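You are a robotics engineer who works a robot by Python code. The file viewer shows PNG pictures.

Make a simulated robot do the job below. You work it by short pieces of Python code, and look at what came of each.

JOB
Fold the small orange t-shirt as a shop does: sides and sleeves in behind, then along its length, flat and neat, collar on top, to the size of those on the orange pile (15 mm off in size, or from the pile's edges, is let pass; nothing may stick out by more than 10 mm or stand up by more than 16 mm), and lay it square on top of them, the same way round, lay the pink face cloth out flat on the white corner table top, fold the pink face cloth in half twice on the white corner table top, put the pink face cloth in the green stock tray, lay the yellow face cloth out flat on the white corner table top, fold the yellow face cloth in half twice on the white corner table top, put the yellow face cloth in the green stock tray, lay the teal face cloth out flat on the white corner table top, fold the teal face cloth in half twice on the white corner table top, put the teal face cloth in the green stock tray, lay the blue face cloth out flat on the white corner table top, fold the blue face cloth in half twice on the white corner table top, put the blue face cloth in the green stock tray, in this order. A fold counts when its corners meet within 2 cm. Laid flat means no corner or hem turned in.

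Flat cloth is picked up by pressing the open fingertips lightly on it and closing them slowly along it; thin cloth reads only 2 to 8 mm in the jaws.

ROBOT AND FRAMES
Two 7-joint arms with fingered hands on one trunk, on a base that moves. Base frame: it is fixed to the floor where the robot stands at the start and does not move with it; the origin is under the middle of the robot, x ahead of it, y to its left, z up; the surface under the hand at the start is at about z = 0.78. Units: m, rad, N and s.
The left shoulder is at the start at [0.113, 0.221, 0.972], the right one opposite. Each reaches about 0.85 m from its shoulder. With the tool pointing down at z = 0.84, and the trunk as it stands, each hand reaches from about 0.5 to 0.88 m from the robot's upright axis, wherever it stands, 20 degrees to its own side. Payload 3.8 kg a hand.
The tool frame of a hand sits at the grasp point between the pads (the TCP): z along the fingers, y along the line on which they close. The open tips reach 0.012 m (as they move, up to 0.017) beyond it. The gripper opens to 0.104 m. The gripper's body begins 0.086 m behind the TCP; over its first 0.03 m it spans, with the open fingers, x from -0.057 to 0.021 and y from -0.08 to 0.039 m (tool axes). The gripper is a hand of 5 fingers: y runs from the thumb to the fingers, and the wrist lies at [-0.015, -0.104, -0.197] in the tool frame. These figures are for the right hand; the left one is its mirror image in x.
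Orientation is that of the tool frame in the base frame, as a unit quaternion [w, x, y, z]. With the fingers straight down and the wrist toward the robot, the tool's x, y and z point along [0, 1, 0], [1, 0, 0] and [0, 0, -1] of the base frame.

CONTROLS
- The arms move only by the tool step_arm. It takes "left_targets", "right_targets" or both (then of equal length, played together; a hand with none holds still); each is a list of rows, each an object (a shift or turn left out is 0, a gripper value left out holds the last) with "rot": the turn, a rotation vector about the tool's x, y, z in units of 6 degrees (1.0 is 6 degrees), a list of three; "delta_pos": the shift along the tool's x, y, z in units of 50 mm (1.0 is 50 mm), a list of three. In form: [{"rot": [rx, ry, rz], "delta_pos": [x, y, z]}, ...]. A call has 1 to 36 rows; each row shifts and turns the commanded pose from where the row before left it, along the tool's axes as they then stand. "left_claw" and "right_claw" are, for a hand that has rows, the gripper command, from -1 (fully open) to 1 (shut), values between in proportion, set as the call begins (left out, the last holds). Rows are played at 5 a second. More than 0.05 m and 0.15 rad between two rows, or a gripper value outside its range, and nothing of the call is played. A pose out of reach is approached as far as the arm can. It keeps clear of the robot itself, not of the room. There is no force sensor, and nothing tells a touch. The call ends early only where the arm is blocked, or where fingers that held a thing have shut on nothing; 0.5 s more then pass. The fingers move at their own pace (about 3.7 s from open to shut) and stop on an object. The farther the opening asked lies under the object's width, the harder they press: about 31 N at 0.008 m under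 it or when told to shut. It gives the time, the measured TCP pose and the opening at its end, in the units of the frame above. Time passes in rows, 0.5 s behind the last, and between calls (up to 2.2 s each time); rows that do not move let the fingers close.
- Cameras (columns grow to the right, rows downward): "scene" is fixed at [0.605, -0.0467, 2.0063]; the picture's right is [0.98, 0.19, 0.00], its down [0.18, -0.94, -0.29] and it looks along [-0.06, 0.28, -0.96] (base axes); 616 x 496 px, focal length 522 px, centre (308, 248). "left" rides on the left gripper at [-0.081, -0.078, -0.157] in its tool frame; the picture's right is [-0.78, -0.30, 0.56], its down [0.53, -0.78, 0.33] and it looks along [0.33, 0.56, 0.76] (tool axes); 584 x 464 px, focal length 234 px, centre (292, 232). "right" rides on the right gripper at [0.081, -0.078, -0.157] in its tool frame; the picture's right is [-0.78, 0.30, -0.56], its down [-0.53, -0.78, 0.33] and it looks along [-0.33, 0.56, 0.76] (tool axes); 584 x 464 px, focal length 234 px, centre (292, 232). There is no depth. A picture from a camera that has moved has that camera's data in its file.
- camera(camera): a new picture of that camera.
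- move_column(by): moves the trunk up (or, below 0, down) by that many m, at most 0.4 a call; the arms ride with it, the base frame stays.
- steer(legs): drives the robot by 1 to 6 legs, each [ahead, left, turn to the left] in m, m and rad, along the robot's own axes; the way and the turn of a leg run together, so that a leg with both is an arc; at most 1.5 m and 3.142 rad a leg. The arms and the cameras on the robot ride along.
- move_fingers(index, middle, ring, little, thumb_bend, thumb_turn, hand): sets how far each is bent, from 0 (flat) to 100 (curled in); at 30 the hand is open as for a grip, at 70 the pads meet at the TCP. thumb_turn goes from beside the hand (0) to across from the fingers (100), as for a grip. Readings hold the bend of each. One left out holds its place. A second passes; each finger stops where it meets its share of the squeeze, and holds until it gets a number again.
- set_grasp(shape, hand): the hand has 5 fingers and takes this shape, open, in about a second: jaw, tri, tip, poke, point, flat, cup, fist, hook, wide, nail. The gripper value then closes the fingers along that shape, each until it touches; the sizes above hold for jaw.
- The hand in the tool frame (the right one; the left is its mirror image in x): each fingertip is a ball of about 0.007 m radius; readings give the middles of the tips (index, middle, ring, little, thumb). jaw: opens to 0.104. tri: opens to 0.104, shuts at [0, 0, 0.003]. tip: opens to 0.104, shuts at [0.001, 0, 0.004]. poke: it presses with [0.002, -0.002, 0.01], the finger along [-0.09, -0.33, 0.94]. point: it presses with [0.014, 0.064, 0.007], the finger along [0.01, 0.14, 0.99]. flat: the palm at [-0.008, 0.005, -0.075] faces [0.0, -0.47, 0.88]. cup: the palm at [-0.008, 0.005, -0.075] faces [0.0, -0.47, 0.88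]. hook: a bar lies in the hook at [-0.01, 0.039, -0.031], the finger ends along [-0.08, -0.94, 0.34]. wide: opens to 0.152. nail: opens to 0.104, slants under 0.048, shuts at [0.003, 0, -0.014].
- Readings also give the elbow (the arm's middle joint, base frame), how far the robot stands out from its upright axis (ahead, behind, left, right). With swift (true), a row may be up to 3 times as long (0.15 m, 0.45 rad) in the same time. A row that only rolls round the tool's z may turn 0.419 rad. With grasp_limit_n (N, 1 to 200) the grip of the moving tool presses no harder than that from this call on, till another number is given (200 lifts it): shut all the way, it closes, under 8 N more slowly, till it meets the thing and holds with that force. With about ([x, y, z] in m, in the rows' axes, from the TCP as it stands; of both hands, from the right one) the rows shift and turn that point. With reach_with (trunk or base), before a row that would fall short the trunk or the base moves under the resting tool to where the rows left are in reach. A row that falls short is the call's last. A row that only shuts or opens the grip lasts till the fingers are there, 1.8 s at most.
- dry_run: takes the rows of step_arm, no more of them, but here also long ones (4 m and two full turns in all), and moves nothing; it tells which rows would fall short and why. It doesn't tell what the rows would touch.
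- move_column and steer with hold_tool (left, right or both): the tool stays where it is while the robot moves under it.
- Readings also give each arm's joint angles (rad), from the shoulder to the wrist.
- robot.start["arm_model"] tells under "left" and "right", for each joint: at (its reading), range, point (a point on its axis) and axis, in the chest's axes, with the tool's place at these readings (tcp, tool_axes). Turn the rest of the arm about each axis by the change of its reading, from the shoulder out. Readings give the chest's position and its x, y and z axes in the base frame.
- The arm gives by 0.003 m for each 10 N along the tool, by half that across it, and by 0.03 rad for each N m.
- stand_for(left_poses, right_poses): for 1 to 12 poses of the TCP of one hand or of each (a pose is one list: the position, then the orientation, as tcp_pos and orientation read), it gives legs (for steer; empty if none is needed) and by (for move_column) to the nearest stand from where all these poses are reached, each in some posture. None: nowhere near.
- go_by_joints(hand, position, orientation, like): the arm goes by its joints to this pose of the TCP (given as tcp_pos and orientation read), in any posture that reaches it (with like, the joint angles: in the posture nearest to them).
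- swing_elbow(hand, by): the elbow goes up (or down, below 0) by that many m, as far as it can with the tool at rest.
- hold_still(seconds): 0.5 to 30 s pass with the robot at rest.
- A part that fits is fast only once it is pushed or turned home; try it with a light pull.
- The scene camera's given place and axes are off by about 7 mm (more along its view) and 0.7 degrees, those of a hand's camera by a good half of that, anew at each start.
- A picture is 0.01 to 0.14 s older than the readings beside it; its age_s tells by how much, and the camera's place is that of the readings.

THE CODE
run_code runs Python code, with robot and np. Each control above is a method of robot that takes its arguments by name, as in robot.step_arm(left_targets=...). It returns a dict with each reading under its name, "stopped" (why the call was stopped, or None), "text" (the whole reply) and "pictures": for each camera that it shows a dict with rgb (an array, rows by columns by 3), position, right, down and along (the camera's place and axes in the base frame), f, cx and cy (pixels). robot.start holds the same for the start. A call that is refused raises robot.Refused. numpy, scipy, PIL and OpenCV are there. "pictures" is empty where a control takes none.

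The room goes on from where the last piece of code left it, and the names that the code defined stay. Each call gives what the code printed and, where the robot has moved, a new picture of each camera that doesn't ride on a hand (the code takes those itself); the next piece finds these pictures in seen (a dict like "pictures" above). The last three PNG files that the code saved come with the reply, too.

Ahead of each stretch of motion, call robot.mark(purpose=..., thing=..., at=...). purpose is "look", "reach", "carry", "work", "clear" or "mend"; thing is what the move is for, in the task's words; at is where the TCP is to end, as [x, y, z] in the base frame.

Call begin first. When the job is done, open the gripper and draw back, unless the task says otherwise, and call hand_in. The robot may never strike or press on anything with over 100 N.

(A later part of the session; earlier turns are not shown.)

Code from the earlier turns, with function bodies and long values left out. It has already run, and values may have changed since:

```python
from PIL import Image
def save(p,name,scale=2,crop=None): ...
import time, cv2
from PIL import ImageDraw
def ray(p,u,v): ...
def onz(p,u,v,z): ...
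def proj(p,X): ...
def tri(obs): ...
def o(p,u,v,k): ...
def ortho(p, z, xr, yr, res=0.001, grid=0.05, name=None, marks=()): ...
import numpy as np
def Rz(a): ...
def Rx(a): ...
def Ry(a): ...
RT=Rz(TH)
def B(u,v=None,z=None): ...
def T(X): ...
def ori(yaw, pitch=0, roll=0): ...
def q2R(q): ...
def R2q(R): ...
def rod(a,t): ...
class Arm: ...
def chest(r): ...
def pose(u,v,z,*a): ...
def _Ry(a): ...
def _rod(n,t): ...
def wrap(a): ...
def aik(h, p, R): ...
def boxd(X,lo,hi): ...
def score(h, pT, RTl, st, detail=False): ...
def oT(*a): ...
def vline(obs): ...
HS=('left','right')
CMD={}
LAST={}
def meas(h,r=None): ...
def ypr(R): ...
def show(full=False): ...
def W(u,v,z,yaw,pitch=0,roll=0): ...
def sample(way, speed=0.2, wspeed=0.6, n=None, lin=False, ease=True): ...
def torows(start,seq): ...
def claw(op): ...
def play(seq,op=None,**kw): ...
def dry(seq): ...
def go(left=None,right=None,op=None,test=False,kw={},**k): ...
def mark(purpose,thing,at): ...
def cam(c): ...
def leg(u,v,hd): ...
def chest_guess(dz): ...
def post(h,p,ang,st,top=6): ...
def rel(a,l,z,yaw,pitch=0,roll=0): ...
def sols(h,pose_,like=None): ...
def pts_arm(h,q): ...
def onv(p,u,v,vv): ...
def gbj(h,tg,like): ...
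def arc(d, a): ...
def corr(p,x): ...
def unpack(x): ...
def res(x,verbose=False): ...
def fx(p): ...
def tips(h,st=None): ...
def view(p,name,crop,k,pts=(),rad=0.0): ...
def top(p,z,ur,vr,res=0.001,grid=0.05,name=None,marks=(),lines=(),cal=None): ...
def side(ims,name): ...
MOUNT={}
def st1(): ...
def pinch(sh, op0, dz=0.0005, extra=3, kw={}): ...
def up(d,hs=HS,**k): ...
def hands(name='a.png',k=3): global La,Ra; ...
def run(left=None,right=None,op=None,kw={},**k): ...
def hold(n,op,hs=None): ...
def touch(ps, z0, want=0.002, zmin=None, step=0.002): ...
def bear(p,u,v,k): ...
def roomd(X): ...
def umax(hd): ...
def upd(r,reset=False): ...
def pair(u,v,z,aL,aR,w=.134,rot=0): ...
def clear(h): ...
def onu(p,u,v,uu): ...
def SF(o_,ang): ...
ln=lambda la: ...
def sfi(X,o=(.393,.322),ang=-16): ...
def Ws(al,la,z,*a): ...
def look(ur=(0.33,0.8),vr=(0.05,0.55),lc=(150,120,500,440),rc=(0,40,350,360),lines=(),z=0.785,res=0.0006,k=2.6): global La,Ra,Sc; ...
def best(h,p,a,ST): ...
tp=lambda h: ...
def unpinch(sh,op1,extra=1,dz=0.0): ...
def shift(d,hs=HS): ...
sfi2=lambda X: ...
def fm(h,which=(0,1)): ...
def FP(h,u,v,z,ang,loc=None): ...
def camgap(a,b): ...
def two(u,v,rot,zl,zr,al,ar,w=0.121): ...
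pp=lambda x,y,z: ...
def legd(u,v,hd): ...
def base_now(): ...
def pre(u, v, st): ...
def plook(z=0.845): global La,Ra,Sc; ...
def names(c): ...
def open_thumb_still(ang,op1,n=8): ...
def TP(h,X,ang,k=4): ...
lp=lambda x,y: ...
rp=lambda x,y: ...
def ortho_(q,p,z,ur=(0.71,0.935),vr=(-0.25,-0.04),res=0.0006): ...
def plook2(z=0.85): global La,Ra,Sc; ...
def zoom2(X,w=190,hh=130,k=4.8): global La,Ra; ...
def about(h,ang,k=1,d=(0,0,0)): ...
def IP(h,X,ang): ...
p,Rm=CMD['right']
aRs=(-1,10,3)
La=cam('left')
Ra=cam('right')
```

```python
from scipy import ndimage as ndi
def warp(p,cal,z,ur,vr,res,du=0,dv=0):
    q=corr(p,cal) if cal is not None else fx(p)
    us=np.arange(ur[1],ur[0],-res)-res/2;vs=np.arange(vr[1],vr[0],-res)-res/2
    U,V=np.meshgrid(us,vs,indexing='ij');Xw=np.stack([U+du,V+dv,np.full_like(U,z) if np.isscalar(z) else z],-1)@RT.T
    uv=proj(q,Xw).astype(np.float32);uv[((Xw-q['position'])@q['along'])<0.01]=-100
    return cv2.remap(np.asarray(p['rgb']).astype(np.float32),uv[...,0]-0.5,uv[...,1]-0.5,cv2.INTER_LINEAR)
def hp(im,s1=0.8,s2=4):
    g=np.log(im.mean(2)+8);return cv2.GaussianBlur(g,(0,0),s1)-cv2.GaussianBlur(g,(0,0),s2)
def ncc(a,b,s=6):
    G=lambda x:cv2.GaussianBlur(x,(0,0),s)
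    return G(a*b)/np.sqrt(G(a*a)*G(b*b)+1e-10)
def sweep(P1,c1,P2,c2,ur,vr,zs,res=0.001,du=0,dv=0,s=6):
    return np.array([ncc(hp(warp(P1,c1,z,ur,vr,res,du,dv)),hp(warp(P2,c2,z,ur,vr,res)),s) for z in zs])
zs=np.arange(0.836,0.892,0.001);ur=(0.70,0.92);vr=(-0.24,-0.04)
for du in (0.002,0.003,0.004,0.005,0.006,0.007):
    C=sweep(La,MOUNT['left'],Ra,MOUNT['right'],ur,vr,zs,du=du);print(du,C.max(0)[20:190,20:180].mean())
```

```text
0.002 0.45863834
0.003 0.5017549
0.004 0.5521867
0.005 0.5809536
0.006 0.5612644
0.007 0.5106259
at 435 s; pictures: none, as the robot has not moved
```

```python
def hmap(P1,c1,P2,c2,ur,vr,zs,du=0,dv=0,thr=0.45,name='a.png',lo=None,hi=None,k=3,s=5,step=0.02):
    C=sweep(P1,c1,P2,c2,ur,vr,zs,du=du,dv=dv,s=s);C=ndi.gaussian_filter(C,(0.7,1.5,1.5));Z=zs[C.argmax(0)];M=C.max(0)
    lo=lo or zs[0];hi=hi or zs[-1]
    col=cv2.applyColorMap(np.clip((Z-lo)/(hi-lo)*255,0,255).astype(np.uint8),cv2.COLORMAP_JET)[...,::-1].copy();col[M<thr]=40
    I=Image.fromarray(col).resize((Z.shape[1]*k,Z.shape[0]*k),0);D=ImageDraw.Draw(I)
    for u_ in np.arange(ur[0]+0.01,ur[1],step):
        for v_ in np.arange(vr[0]+0.01,vr[1],step):
            i,j=int((ur[1]-u_)/0.001),int((vr[1]-v_)/0.001)
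            if M[i,j]>thr: D.text((j*k-8,i*k-5),'%d'%round(Z[i,j]*1000),fill=(0,0,0))
    O=Image.fromarray(np.clip(warp(P2,c2,ndi.median_filter(Z,9),ur,vr,0.001),0,255).astype(np.uint8)).resize(I.size,Image.BICUBIC)
    side([I,O],name);return Z,M
Zm,Mm=hmap(La,MOUNT['left'],Ra,MOUNT['right'],ur,vr,zs,du=0.005)
ok=Mm>0.5;print(np.percentile(Zm[ok],[5,25,50,75,95,99]))
```

```text
[0.843 0.849 0.855 0.862 0.881 0.891]
at 435 s; pictures: a.png
```

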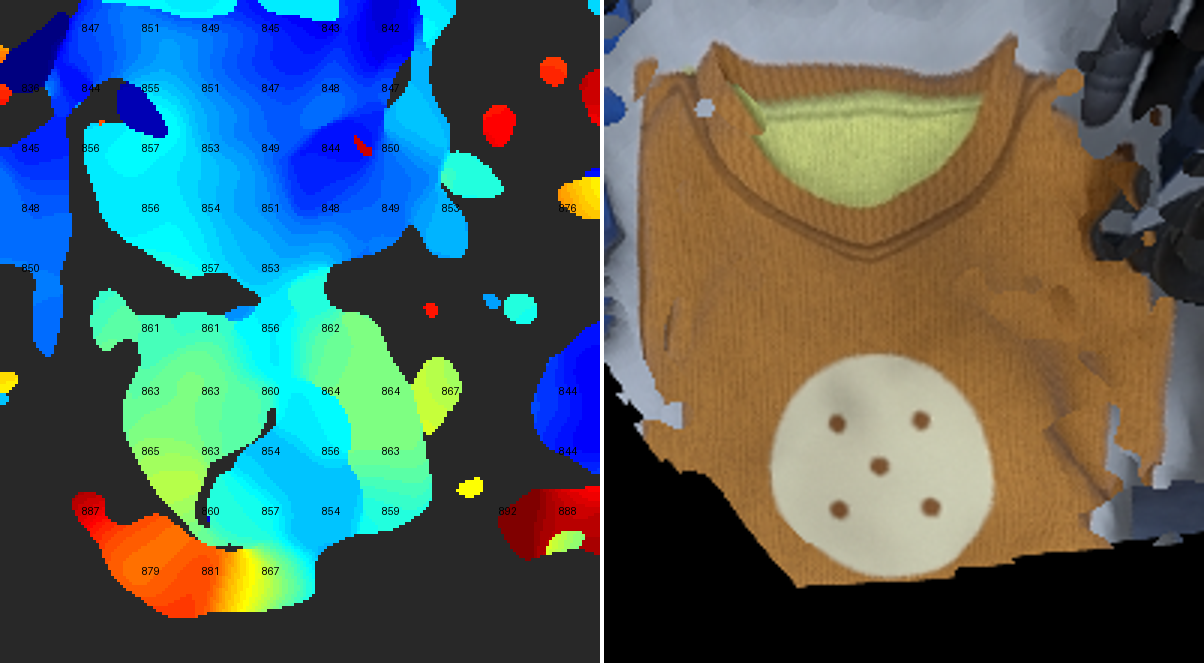

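```python
aRs=(-2,5,2);aLp=(-32,16,-11)
XL=np.array([0.862,-0.066,0.8505])
pr=lambda z,du=0,dv=0:FP('right',0.860+du,-0.201+dv,z,aRs)
print(T(pr(0.851)[0]),camgap(IP('left',XL,aLp),pr(0.851)))
mark('work','small orange t-shirt',pr(0.851))
run(left=[IP('left',XL+[-0.005,0.02,0.04],aLp),IP('left',XL+[0,0,0.015],aLp),IP('left',XL,aLp)],right=[pr(0.89),pr(0.866),pr(0.852)],speed=0.08)
st1();clear('right');print(tp('right'),T(tips('left')[0]))
plook2(0.852)
```

```text
[ 0.83960149 -0.19817056  0.85344899] 0.07543124191497592
l cz 0.8534 err [0.1 0.1 0.5] op 0.0 tipz [0.851  0.8955 0.8931] b [71.0, 93.0, 95.0, 96.0, 100.0, 100.0] | r cz 0.8544 err [0.1 0.6 3.1] op 0.0262 tipz [0.8555 0.8551 0.8529] b [60.0, 59.0, 60.0, 60.0, 60.0, 100.0]
right clearance 0.037 at [ 0.57 -0.24  1.02] wrist [ 0.717 -0.215  1.044]
[array([ 0.86042257, -0.19183559]), array([ 0.86030477, -0.20903929]), array([ 0.86008233, -0.22685657]), array([ 0.8190533 , -0.19731031])] [ 0.86207438 -0.06584736  0.85095177]
at 439 s; pictures: scene, a.png, b.png
```

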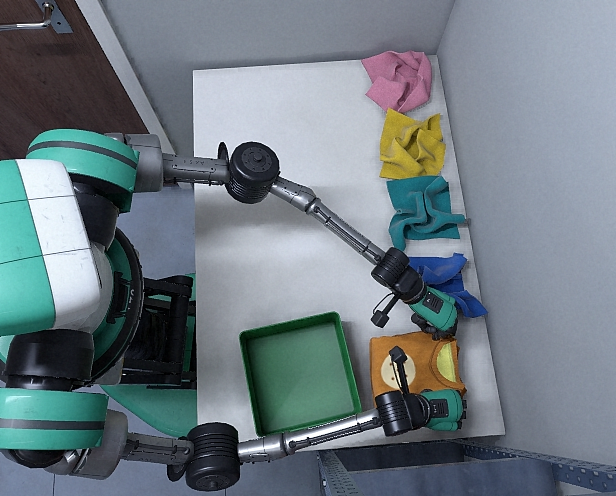

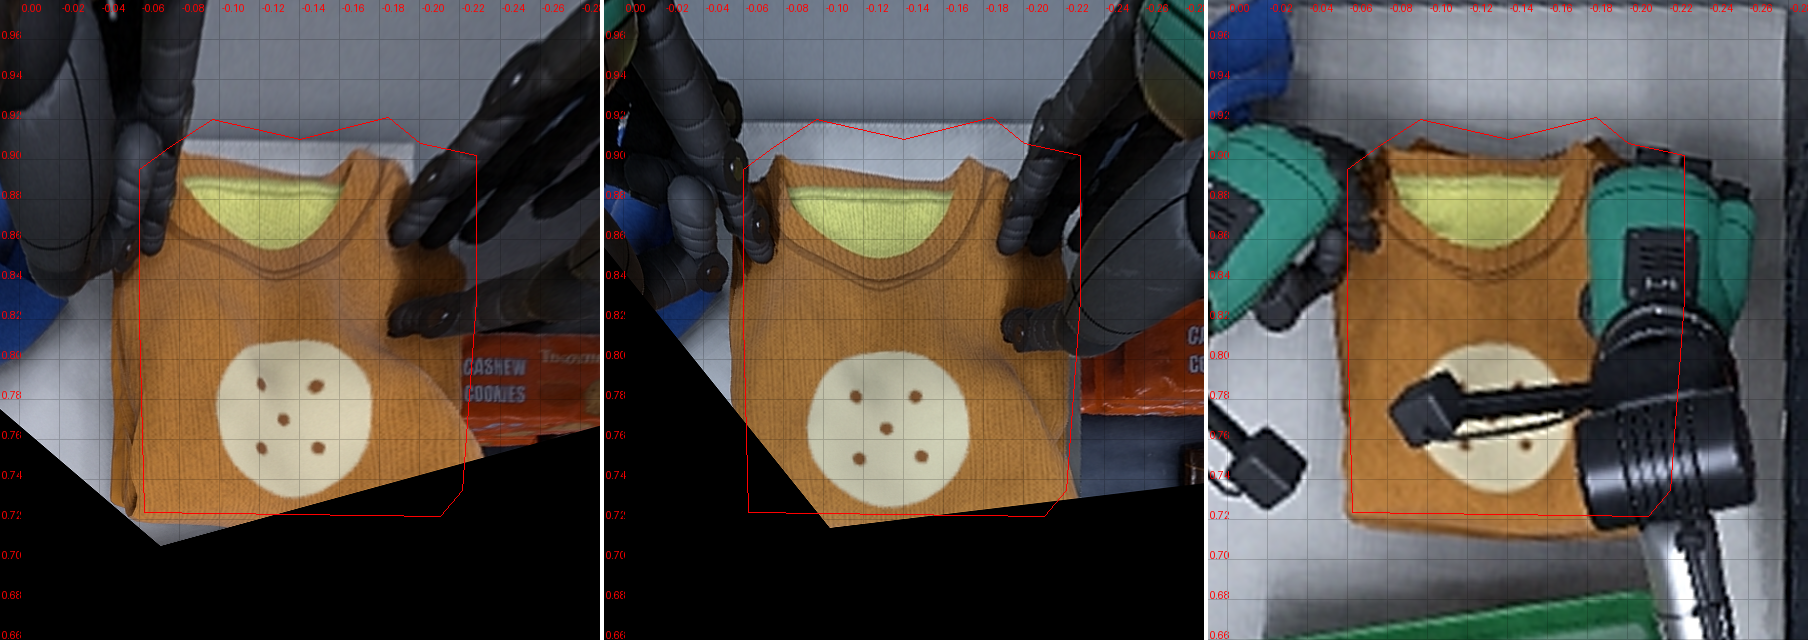

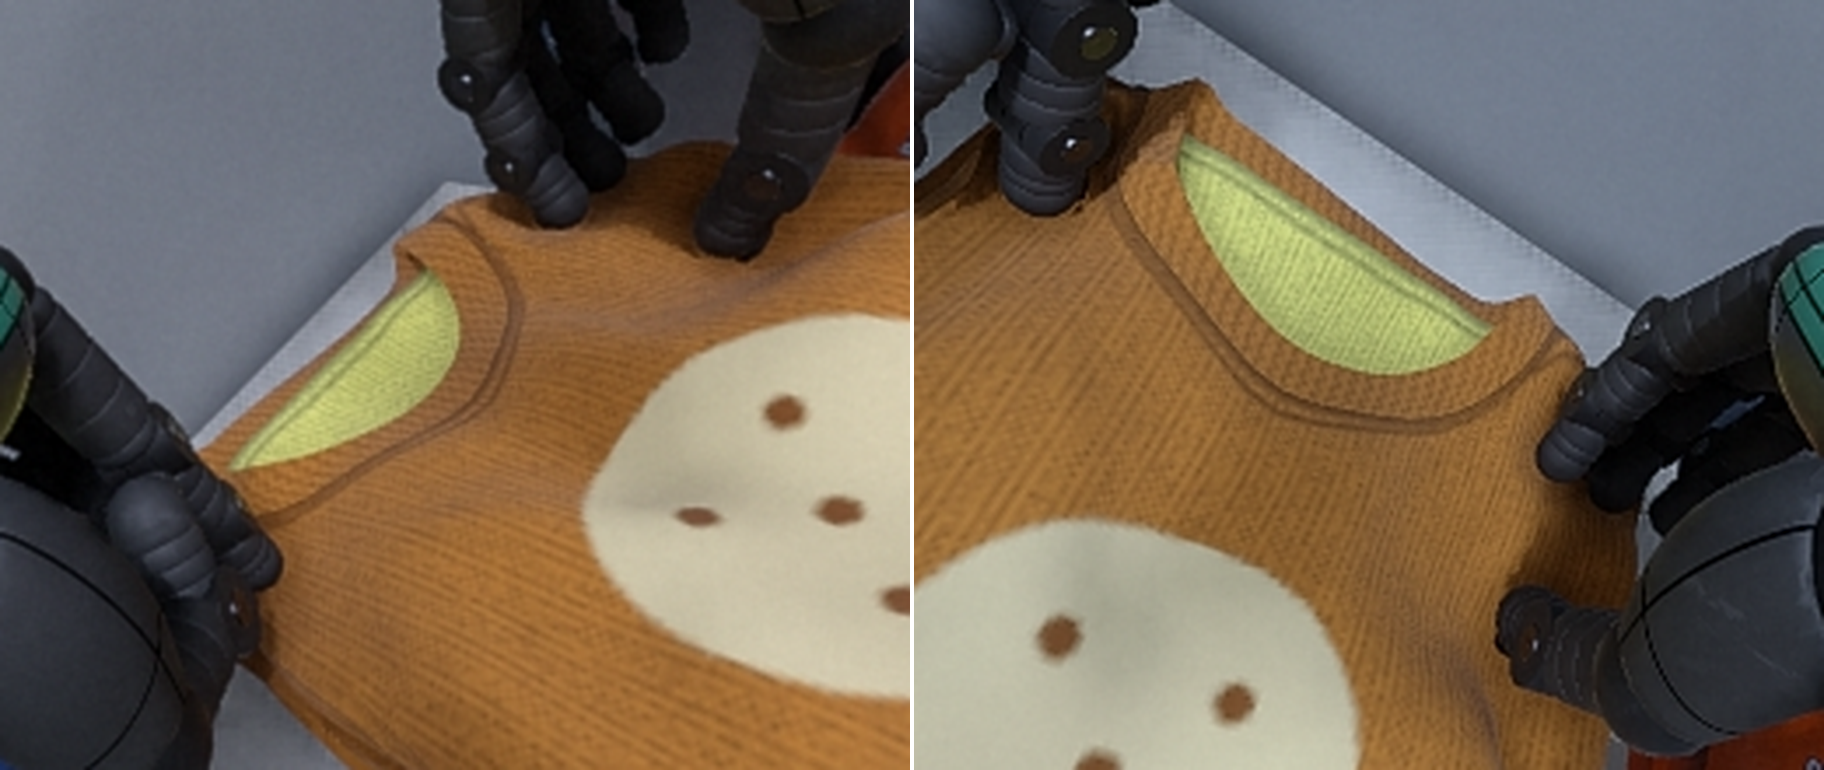

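```python
run(left=[IP('left',XL+[0,0,-0.0008],aLp),IP('left',XL+[0.011,0,-0.0008],aLp)],right=[pr(0.8536),pr(0.8536,0.012,-0.002)],speed=0.025)
st1();print(tp('right'),T(tips('left')[0]))
plook2(0.852)
```

```text
l cz 0.8526 err [-0.   0.5  0.3] op 0.0 tipz [0.85   0.8945 0.8922] b [71.0, 93.0, 95.0, 96.0, 100.0, 100.0] | r cz 0.8558 err [-0.4  1.   2.1] op 0.0271 tipz [0.8559 0.8562 0.8531] b [60.0, 61.0, 60.0, 60.0, 59.0, 100.0]
[array([ 0.87161609, -0.19338321]), array([ 0.87044722, -0.21037264]), array([ 0.87127585, -0.2284042 ]), array([ 0.82699332, -0.19783416])] [ 0.87296823 -0.06544804  0.84995281]
at 440 s; pictures: scene, a.png, b.png
```

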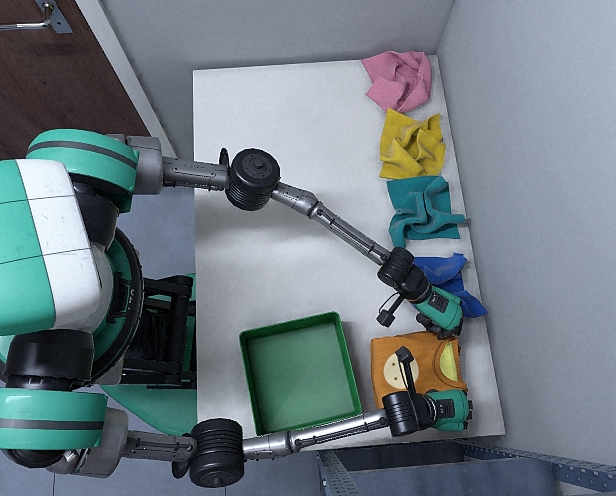

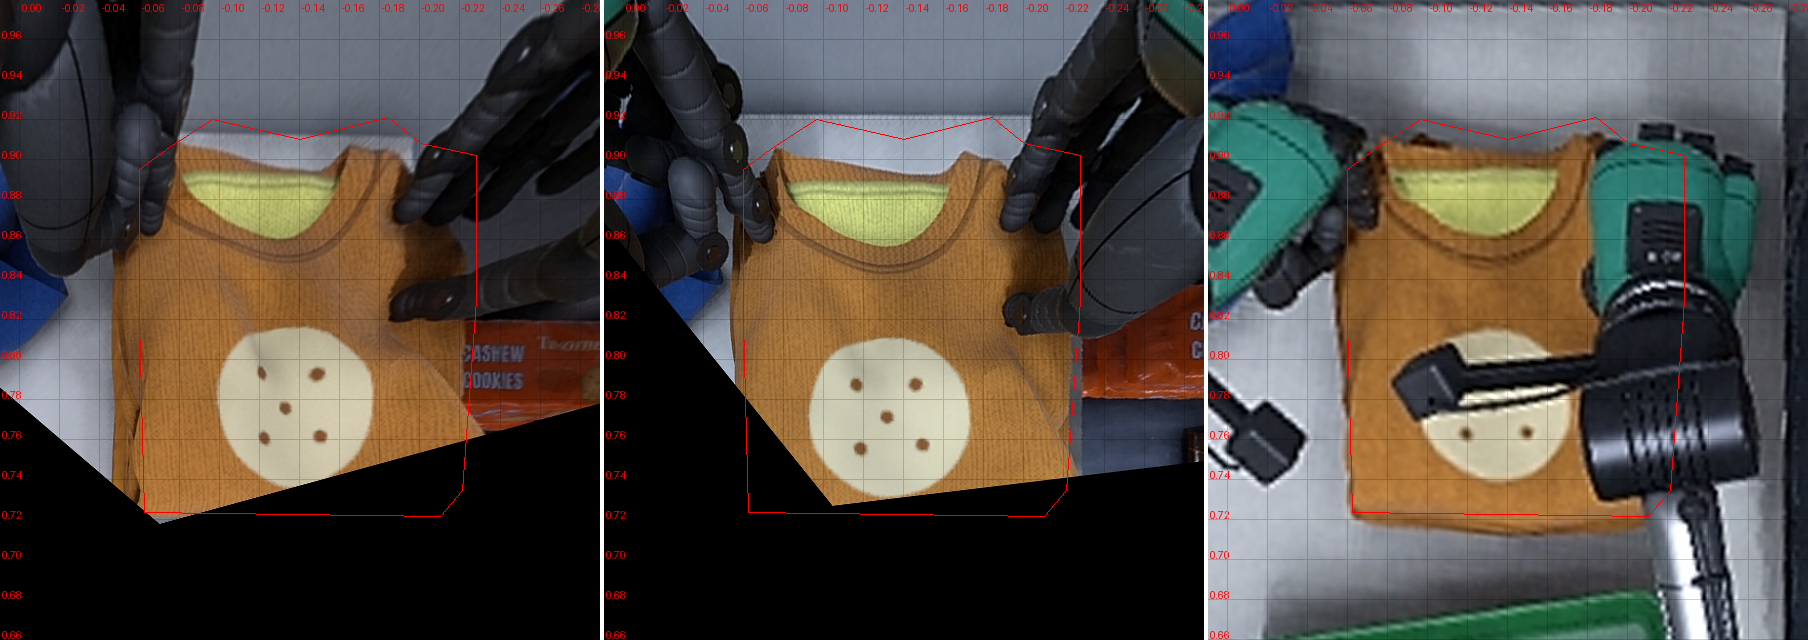

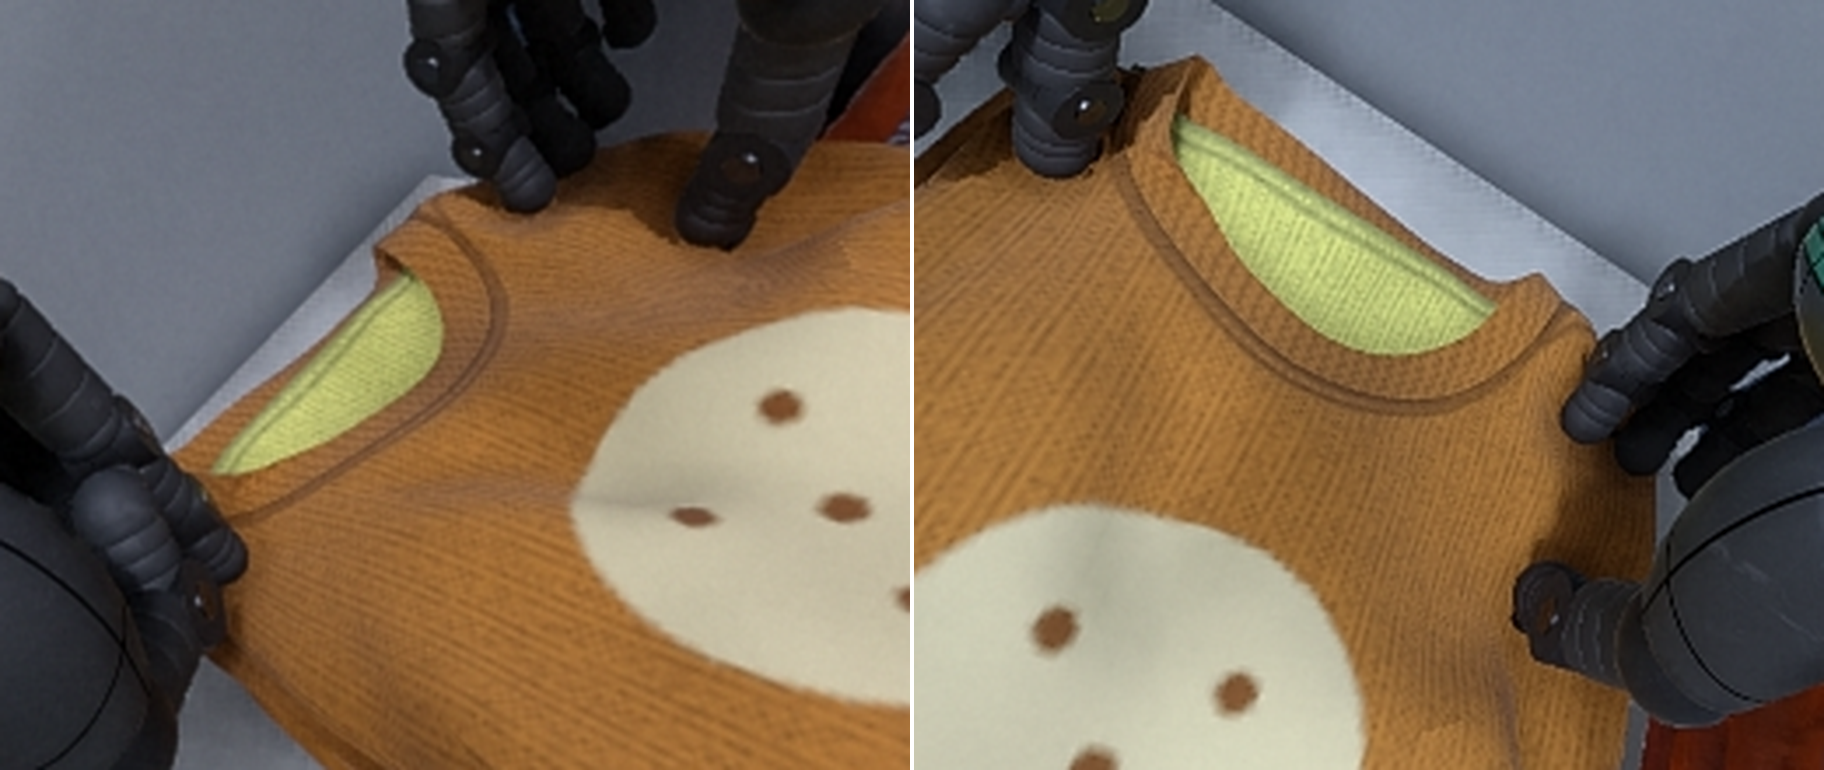

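```python
mark('reach','small orange t-shirt',W(0.745,-0.195,0.90,-1,6,3))
pL,RL_=CMD['left'];pR,RR_=CMD['right']
run(left=[(pL+np.array([0,0,0.03]),RL_),W(0.81,-0.06,0.915,-30,12,-11)],right=[(pR+np.array([0,0,0.03]),RR_),W(0.80,-0.192,0.905,-2,6,3)],speed=0.1)
clear('right')
upd(robot.set_grasp(shape='jaw',hand='left'))
aLf=(-27,5,-9);aRf=(-1,5,3)
pl=W(0.745,-0.06,0.915,*aLf);pr_=W(0.745,-0.192,0.905,*aRf);print(camgap(pl,pr_))
run(left=[pl],right=[pr_],op={'left':0.02,'right':0.02},speed=0.03)
clear('right');st1()
plook2(0.855)
Zm,Mm=hmap(La,MOUNT['left'],Ra,MOUNT['right'],ur,vr,zs,du=0.004,name='c.png')
```

```text
right clearance 0.035 at [ 0.56 -0.24  1.05] wrist [ 0.675 -0.211  1.089]
0.05399920871471933
right clearance 0.04 at [ 0.6  -0.22  1.08] wrist [ 0.623 -0.214  1.091]
l cz 0.9150 err [ 0.6  0.8 -0.5] op 0.0217 tipz [0.9131 0.9099 0.9097] b [62.0, 62.0, 62.0, 62.0, 61.0, 100.0] | r cz 0.9050 err [ 0.4  0.  -0.7] op 0.0221 tipz [0.9028 0.9011 0.8997] b [63.0, 62.0, 62.0, 62.0, 62.0, 100.0]
at 446 s; pictures: scene, a.png, b.png, c.png
```

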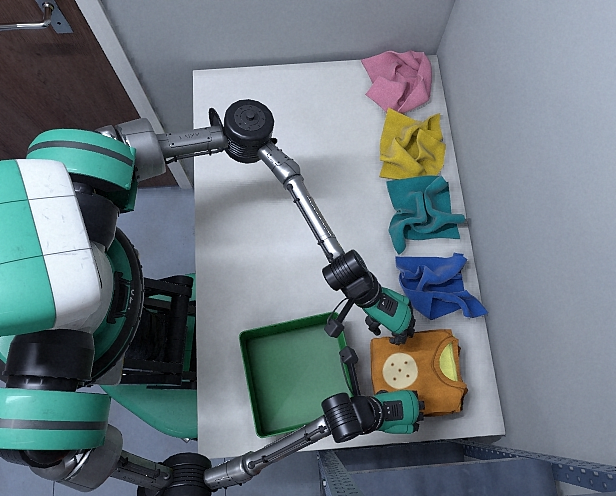

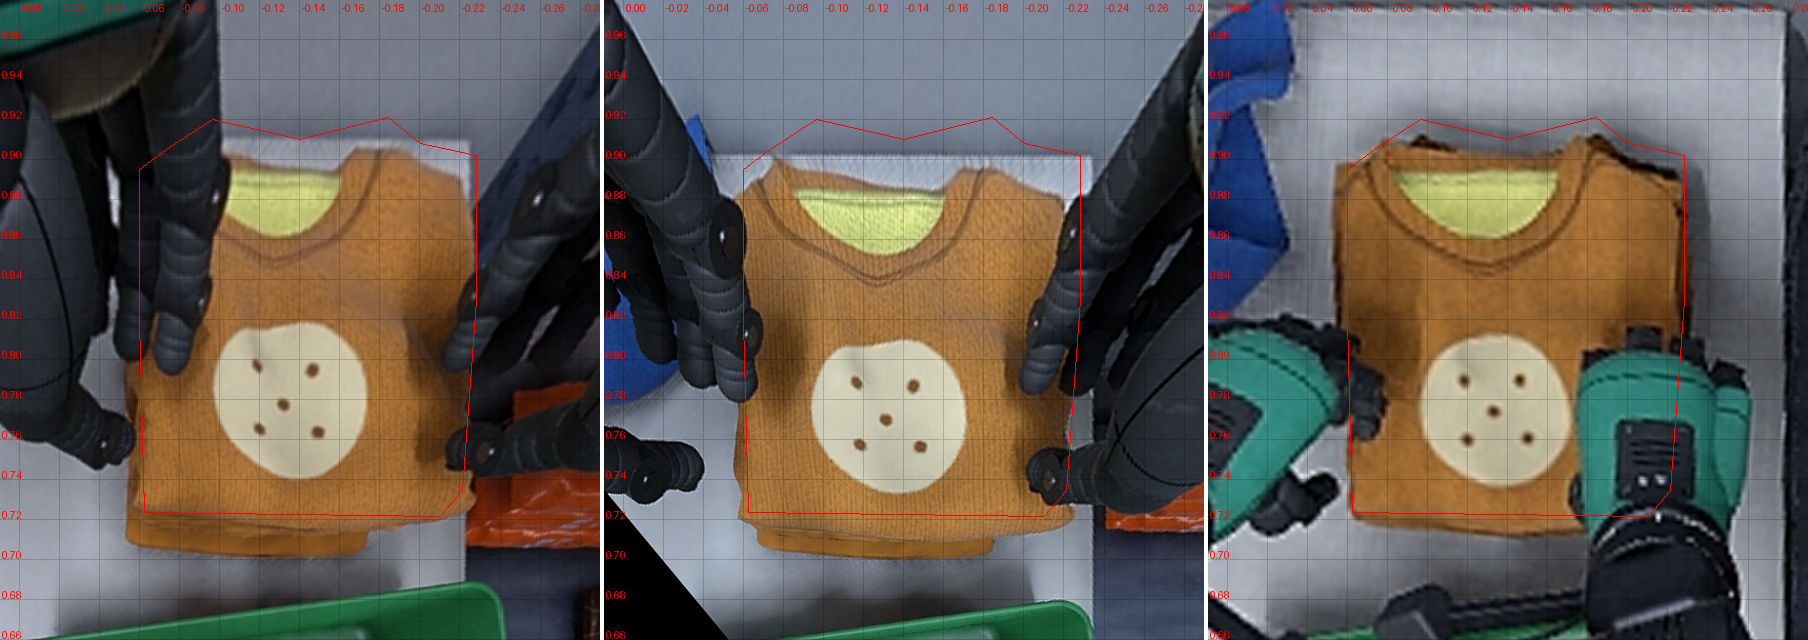

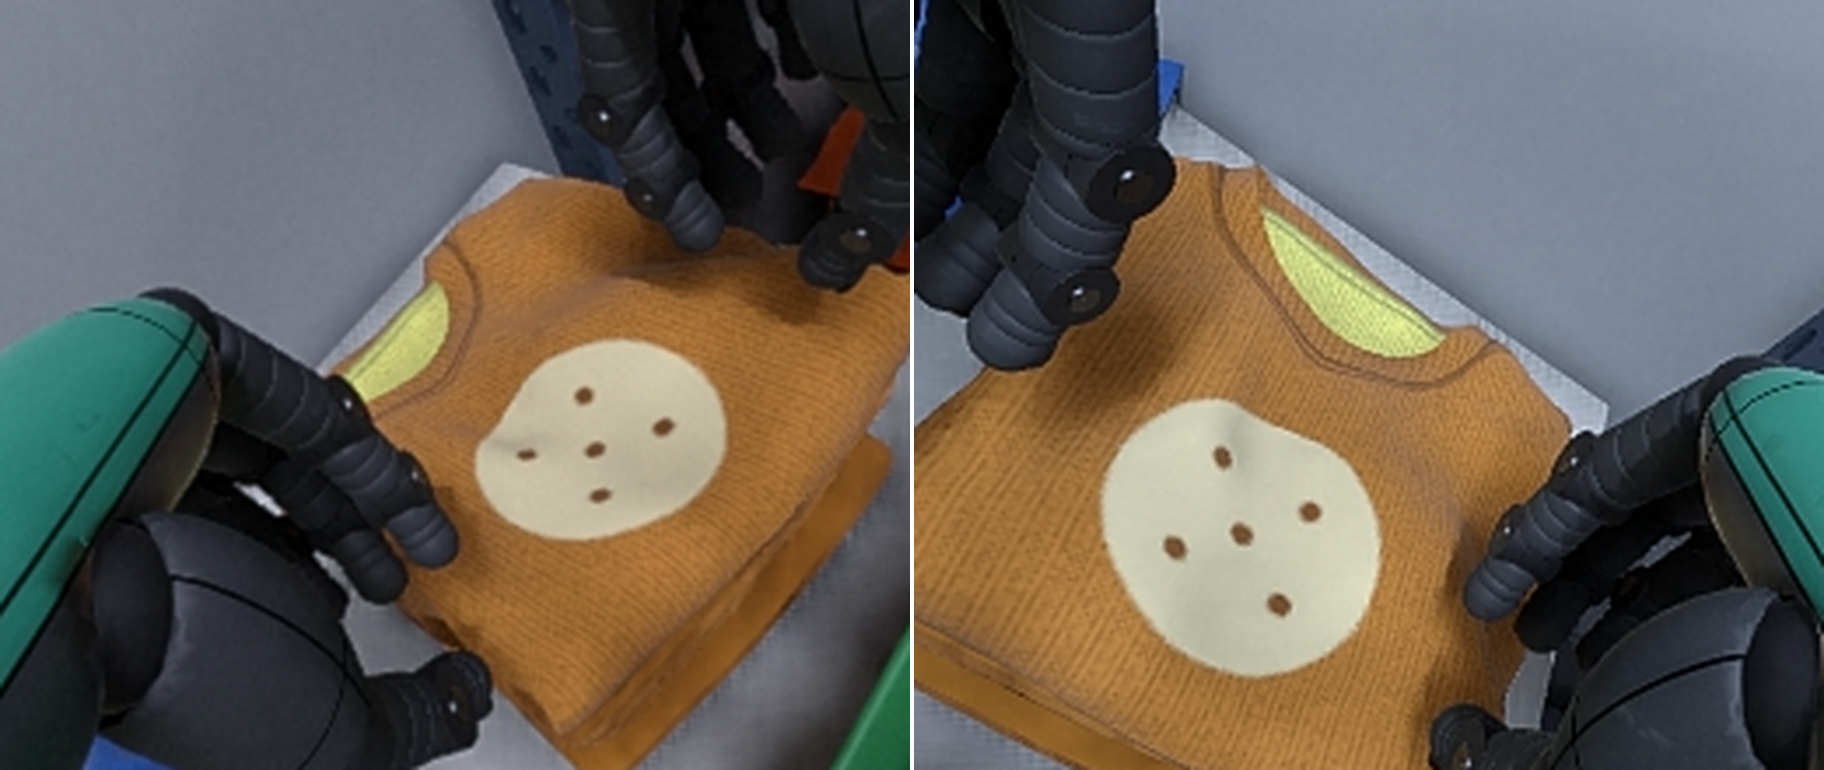

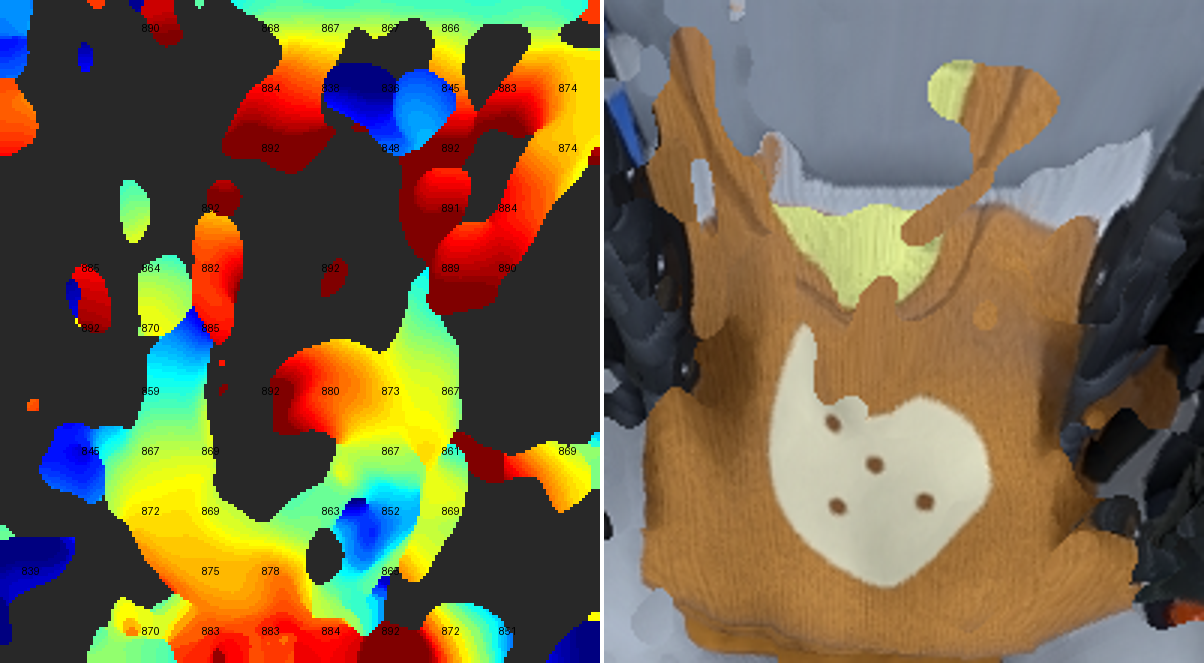

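```python
aLf=(-30,3,-11);aRf=(-1,3,3)
fL=lambda z:W(0.747,-0.079,z,*aLf);fR=lambda z:W(0.747,-0.194,z,*aRf)
print(camgap(fL(0.855),fR(0.855)))
mark('work','small orange t-shirt',fR(0.854))
run(left=[fL(0.885),fL(0.8535)],right=[fR(0.885),fR(0.8535)],speed=0.06)
hold(3,{'left':0.02,'right':0.02})
st1();clear('right');print(tp('left'),tp('right'))
zoom2((0.76,-0.135,0.845),w=260,hh=200,k=3.5)
```

```text
0.04359603128578043
l cz 0.8535 err [1.8 0.1 3.4] op 0.0162 tipz [0.8537 0.8526 0.8547] b [65.0, 66.0, 68.0, 69.0, 64.0, 100.0] | r cz 0.8535 err [0.9 1.  2.8] op 0.0177 tipz [0.8542 0.8539 0.8538] b [66.0, 64.0, 68.0, 68.0, 64.0, 100.0]
right clearance 0.038 at [ 0.6  -0.22  1.04] wrist [ 0.631 -0.216  1.047]
[array([ 0.7577142 , -0.09133641]), array([ 0.76672995, -0.07668396]), array([ 0.77086745, -0.06143269]), array([ 0.73668287, -0.07423679])] [array([ 0.76050976, -0.18730721]), array([ 0.76225613, -0.20405281]), array([ 0.75717231, -0.22116581]), array([ 0.73598673, -0.19142799])]
at 449 s; pictures: scene, b.png
```

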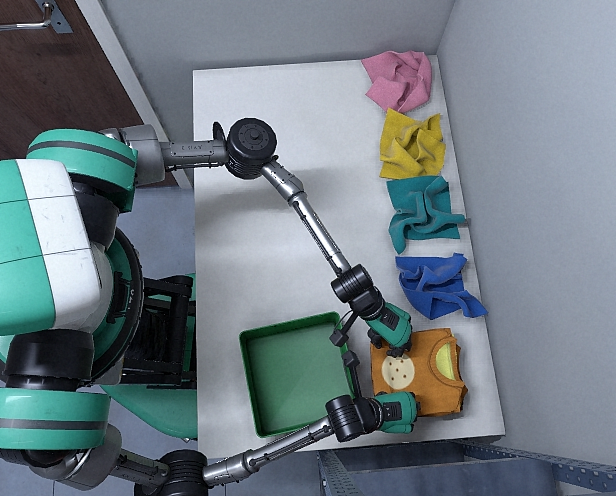

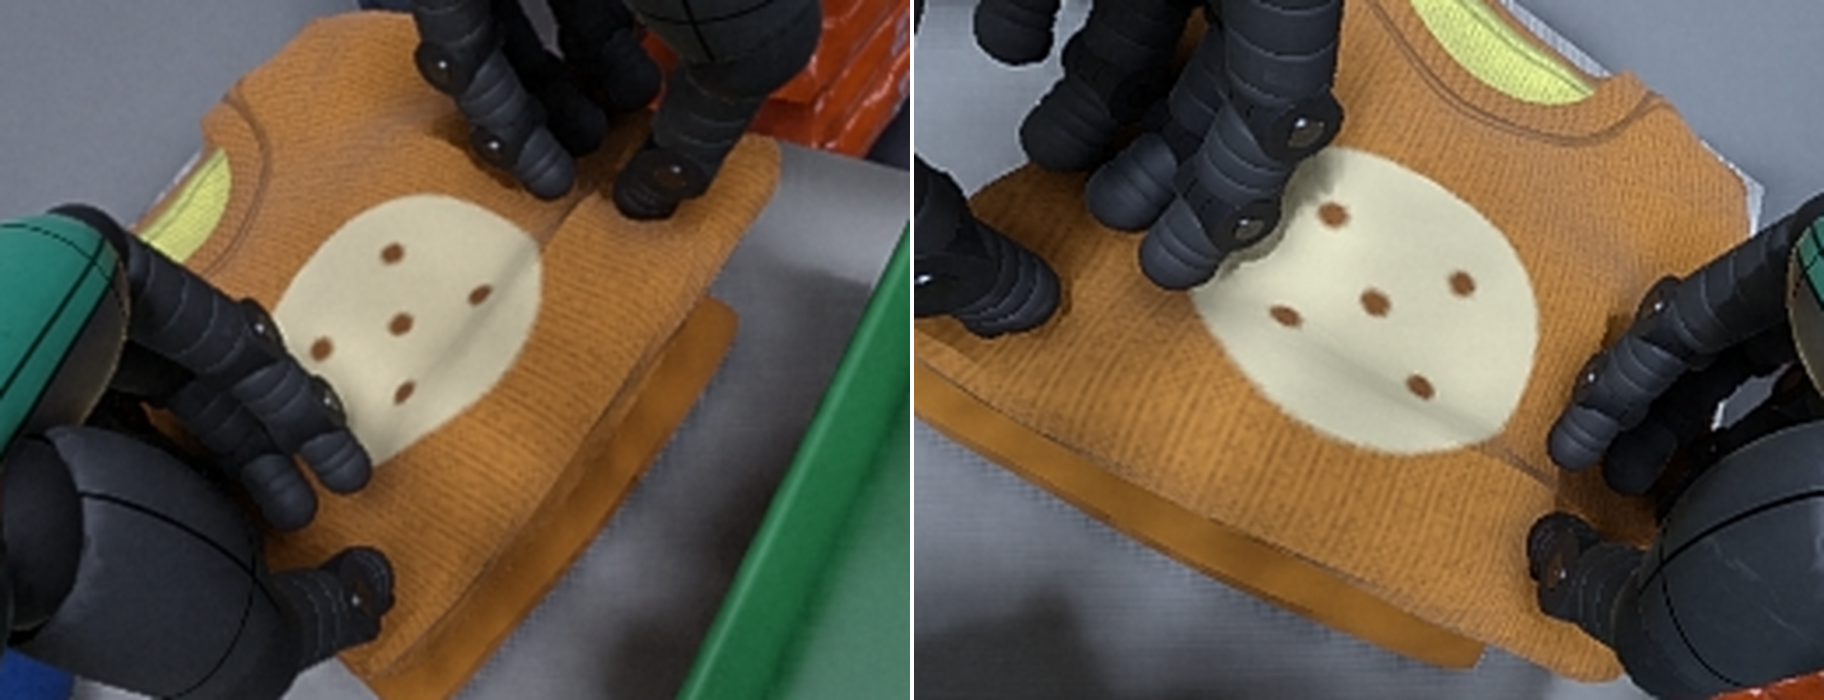

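```python
mark('clear','small orange t-shirt',W(0.76,0.05,0.93,*aLf))
run(left=[fL(0.885),W(0.77,0.05,0.93,-32,10,-11)],right=[fR(0.885),W(0.75,-0.19,0.93,-1,6,3)],speed=0.1)
clear('right');plook2(0.855)
for du in (0.003,0.004,0.005,0.006,0.007):
    C=sweep(La,MOUNT['left'],Ra,MOUNT['right'],ur,vr,zs,du=du);print(du,C.max(0)[20:190,20:180].mean())
Zm,Mm=hmap(La,MOUNT['left'],Ra,MOUNT['right'],ur,vr,zs,du=0.005,name='c.png')
```

```text
right clearance 0.042 at [ 0.6  -0.22  1.1 ] wrist [ 0.626 -0.212  1.115]
0.003 0.5481839
0.004 0.6019308
0.005 0.6421343
0.006 0.6677848
0.007 0.65736413
at 451 s; pictures: scene, a.png, b.png, c.png
```

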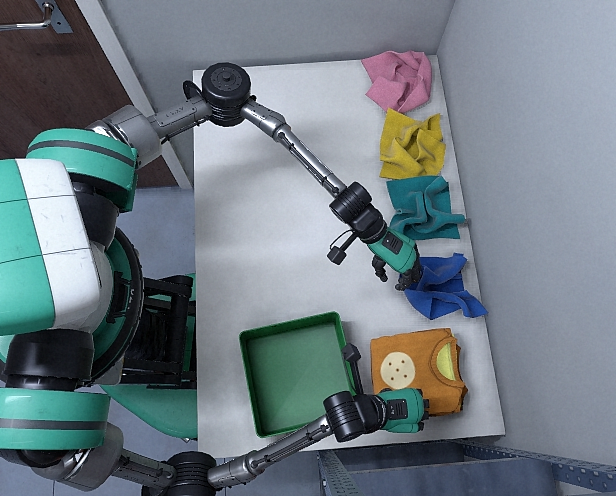

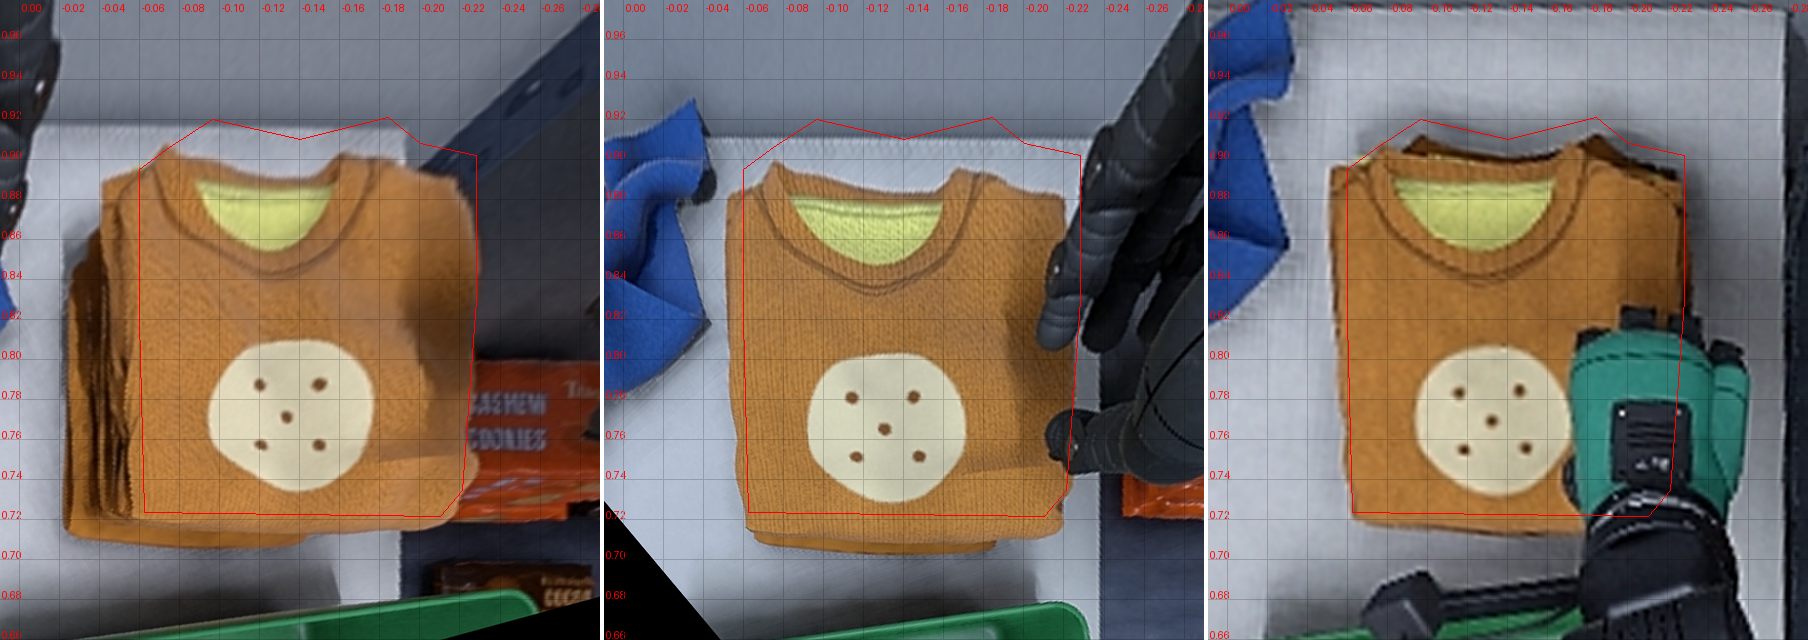

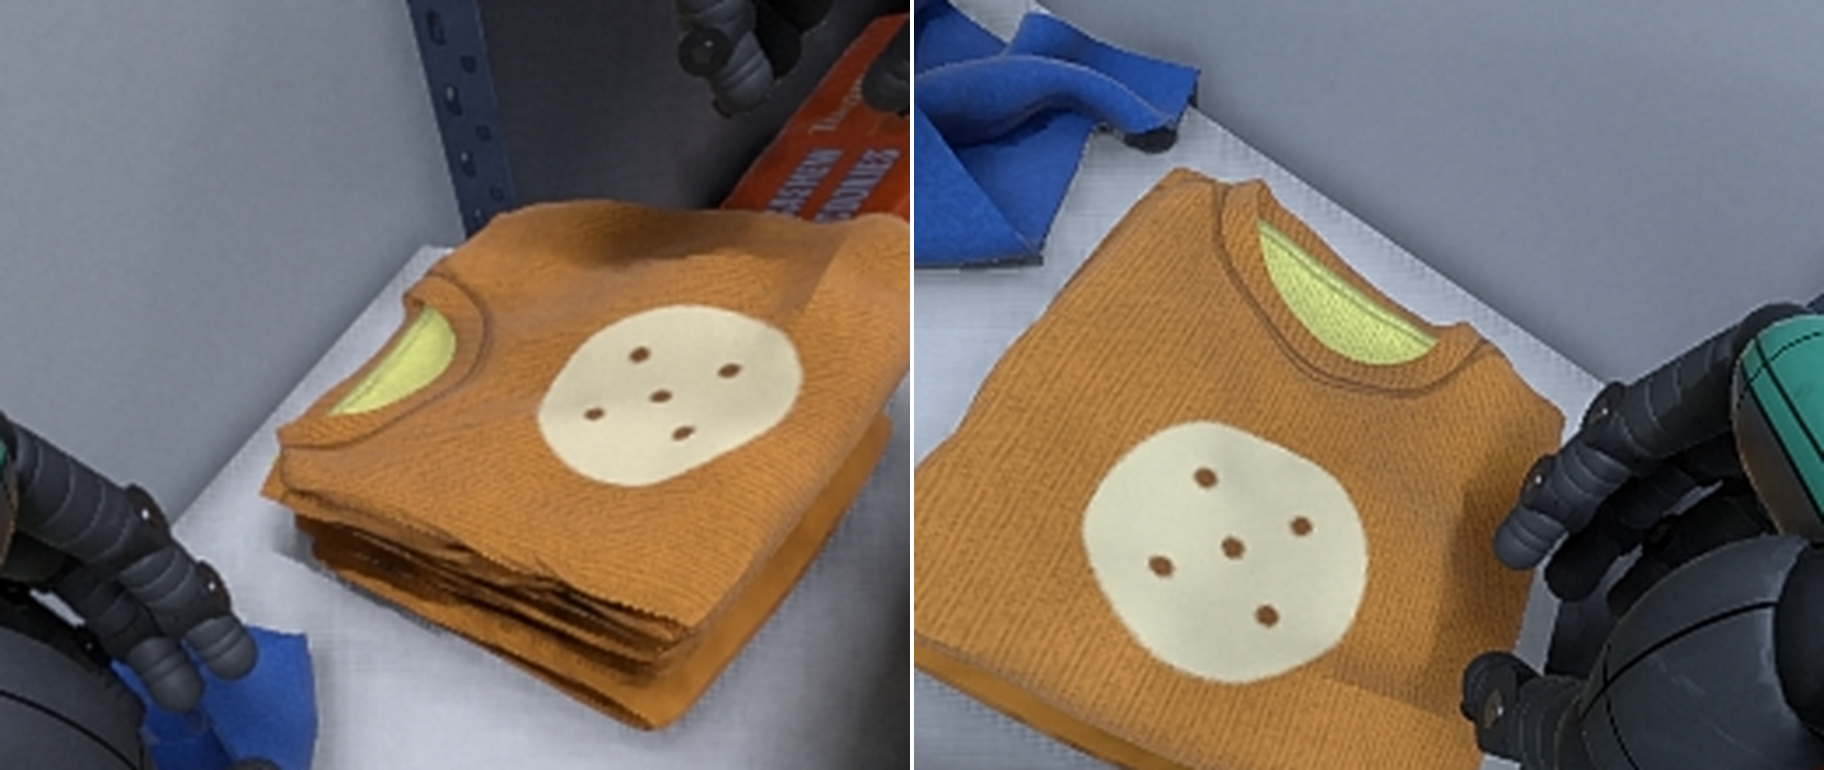

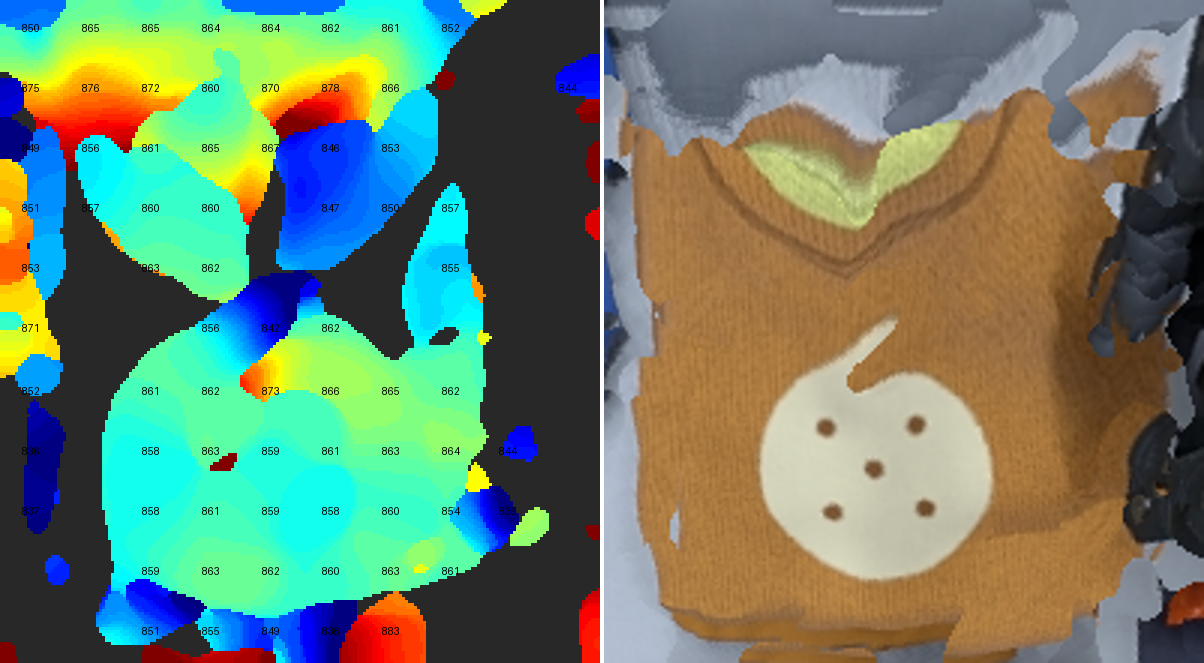

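```python
Sc=cam('scene')
A=top(Sc,0.79,(0.72,1.02),(0.33,0.74),res=0.00045,grid=0.05)
Bq=top(Sc,0.79,(0.72,1.02),(-0.05,0.36),res=0.00045,grid=0.05)
side([A,Bq],'a.png')
La=cam('left');view(La,'b.png',(0,100,584,464),3)
print(base_now(),{h:T(np.array(LAST[h+'_elbow'])).round(3) for h in HS})
```

```text
(np.float64(0.14642089059027874), np.float64(0.029545266943279087), np.float64(-7.421295088655393)) {'left': array([0.457, 0.406, 1.11 ]), 'right': array([ 0.347, -0.311,  0.972])}
at 451 s; pictures: a.png, b.png
```

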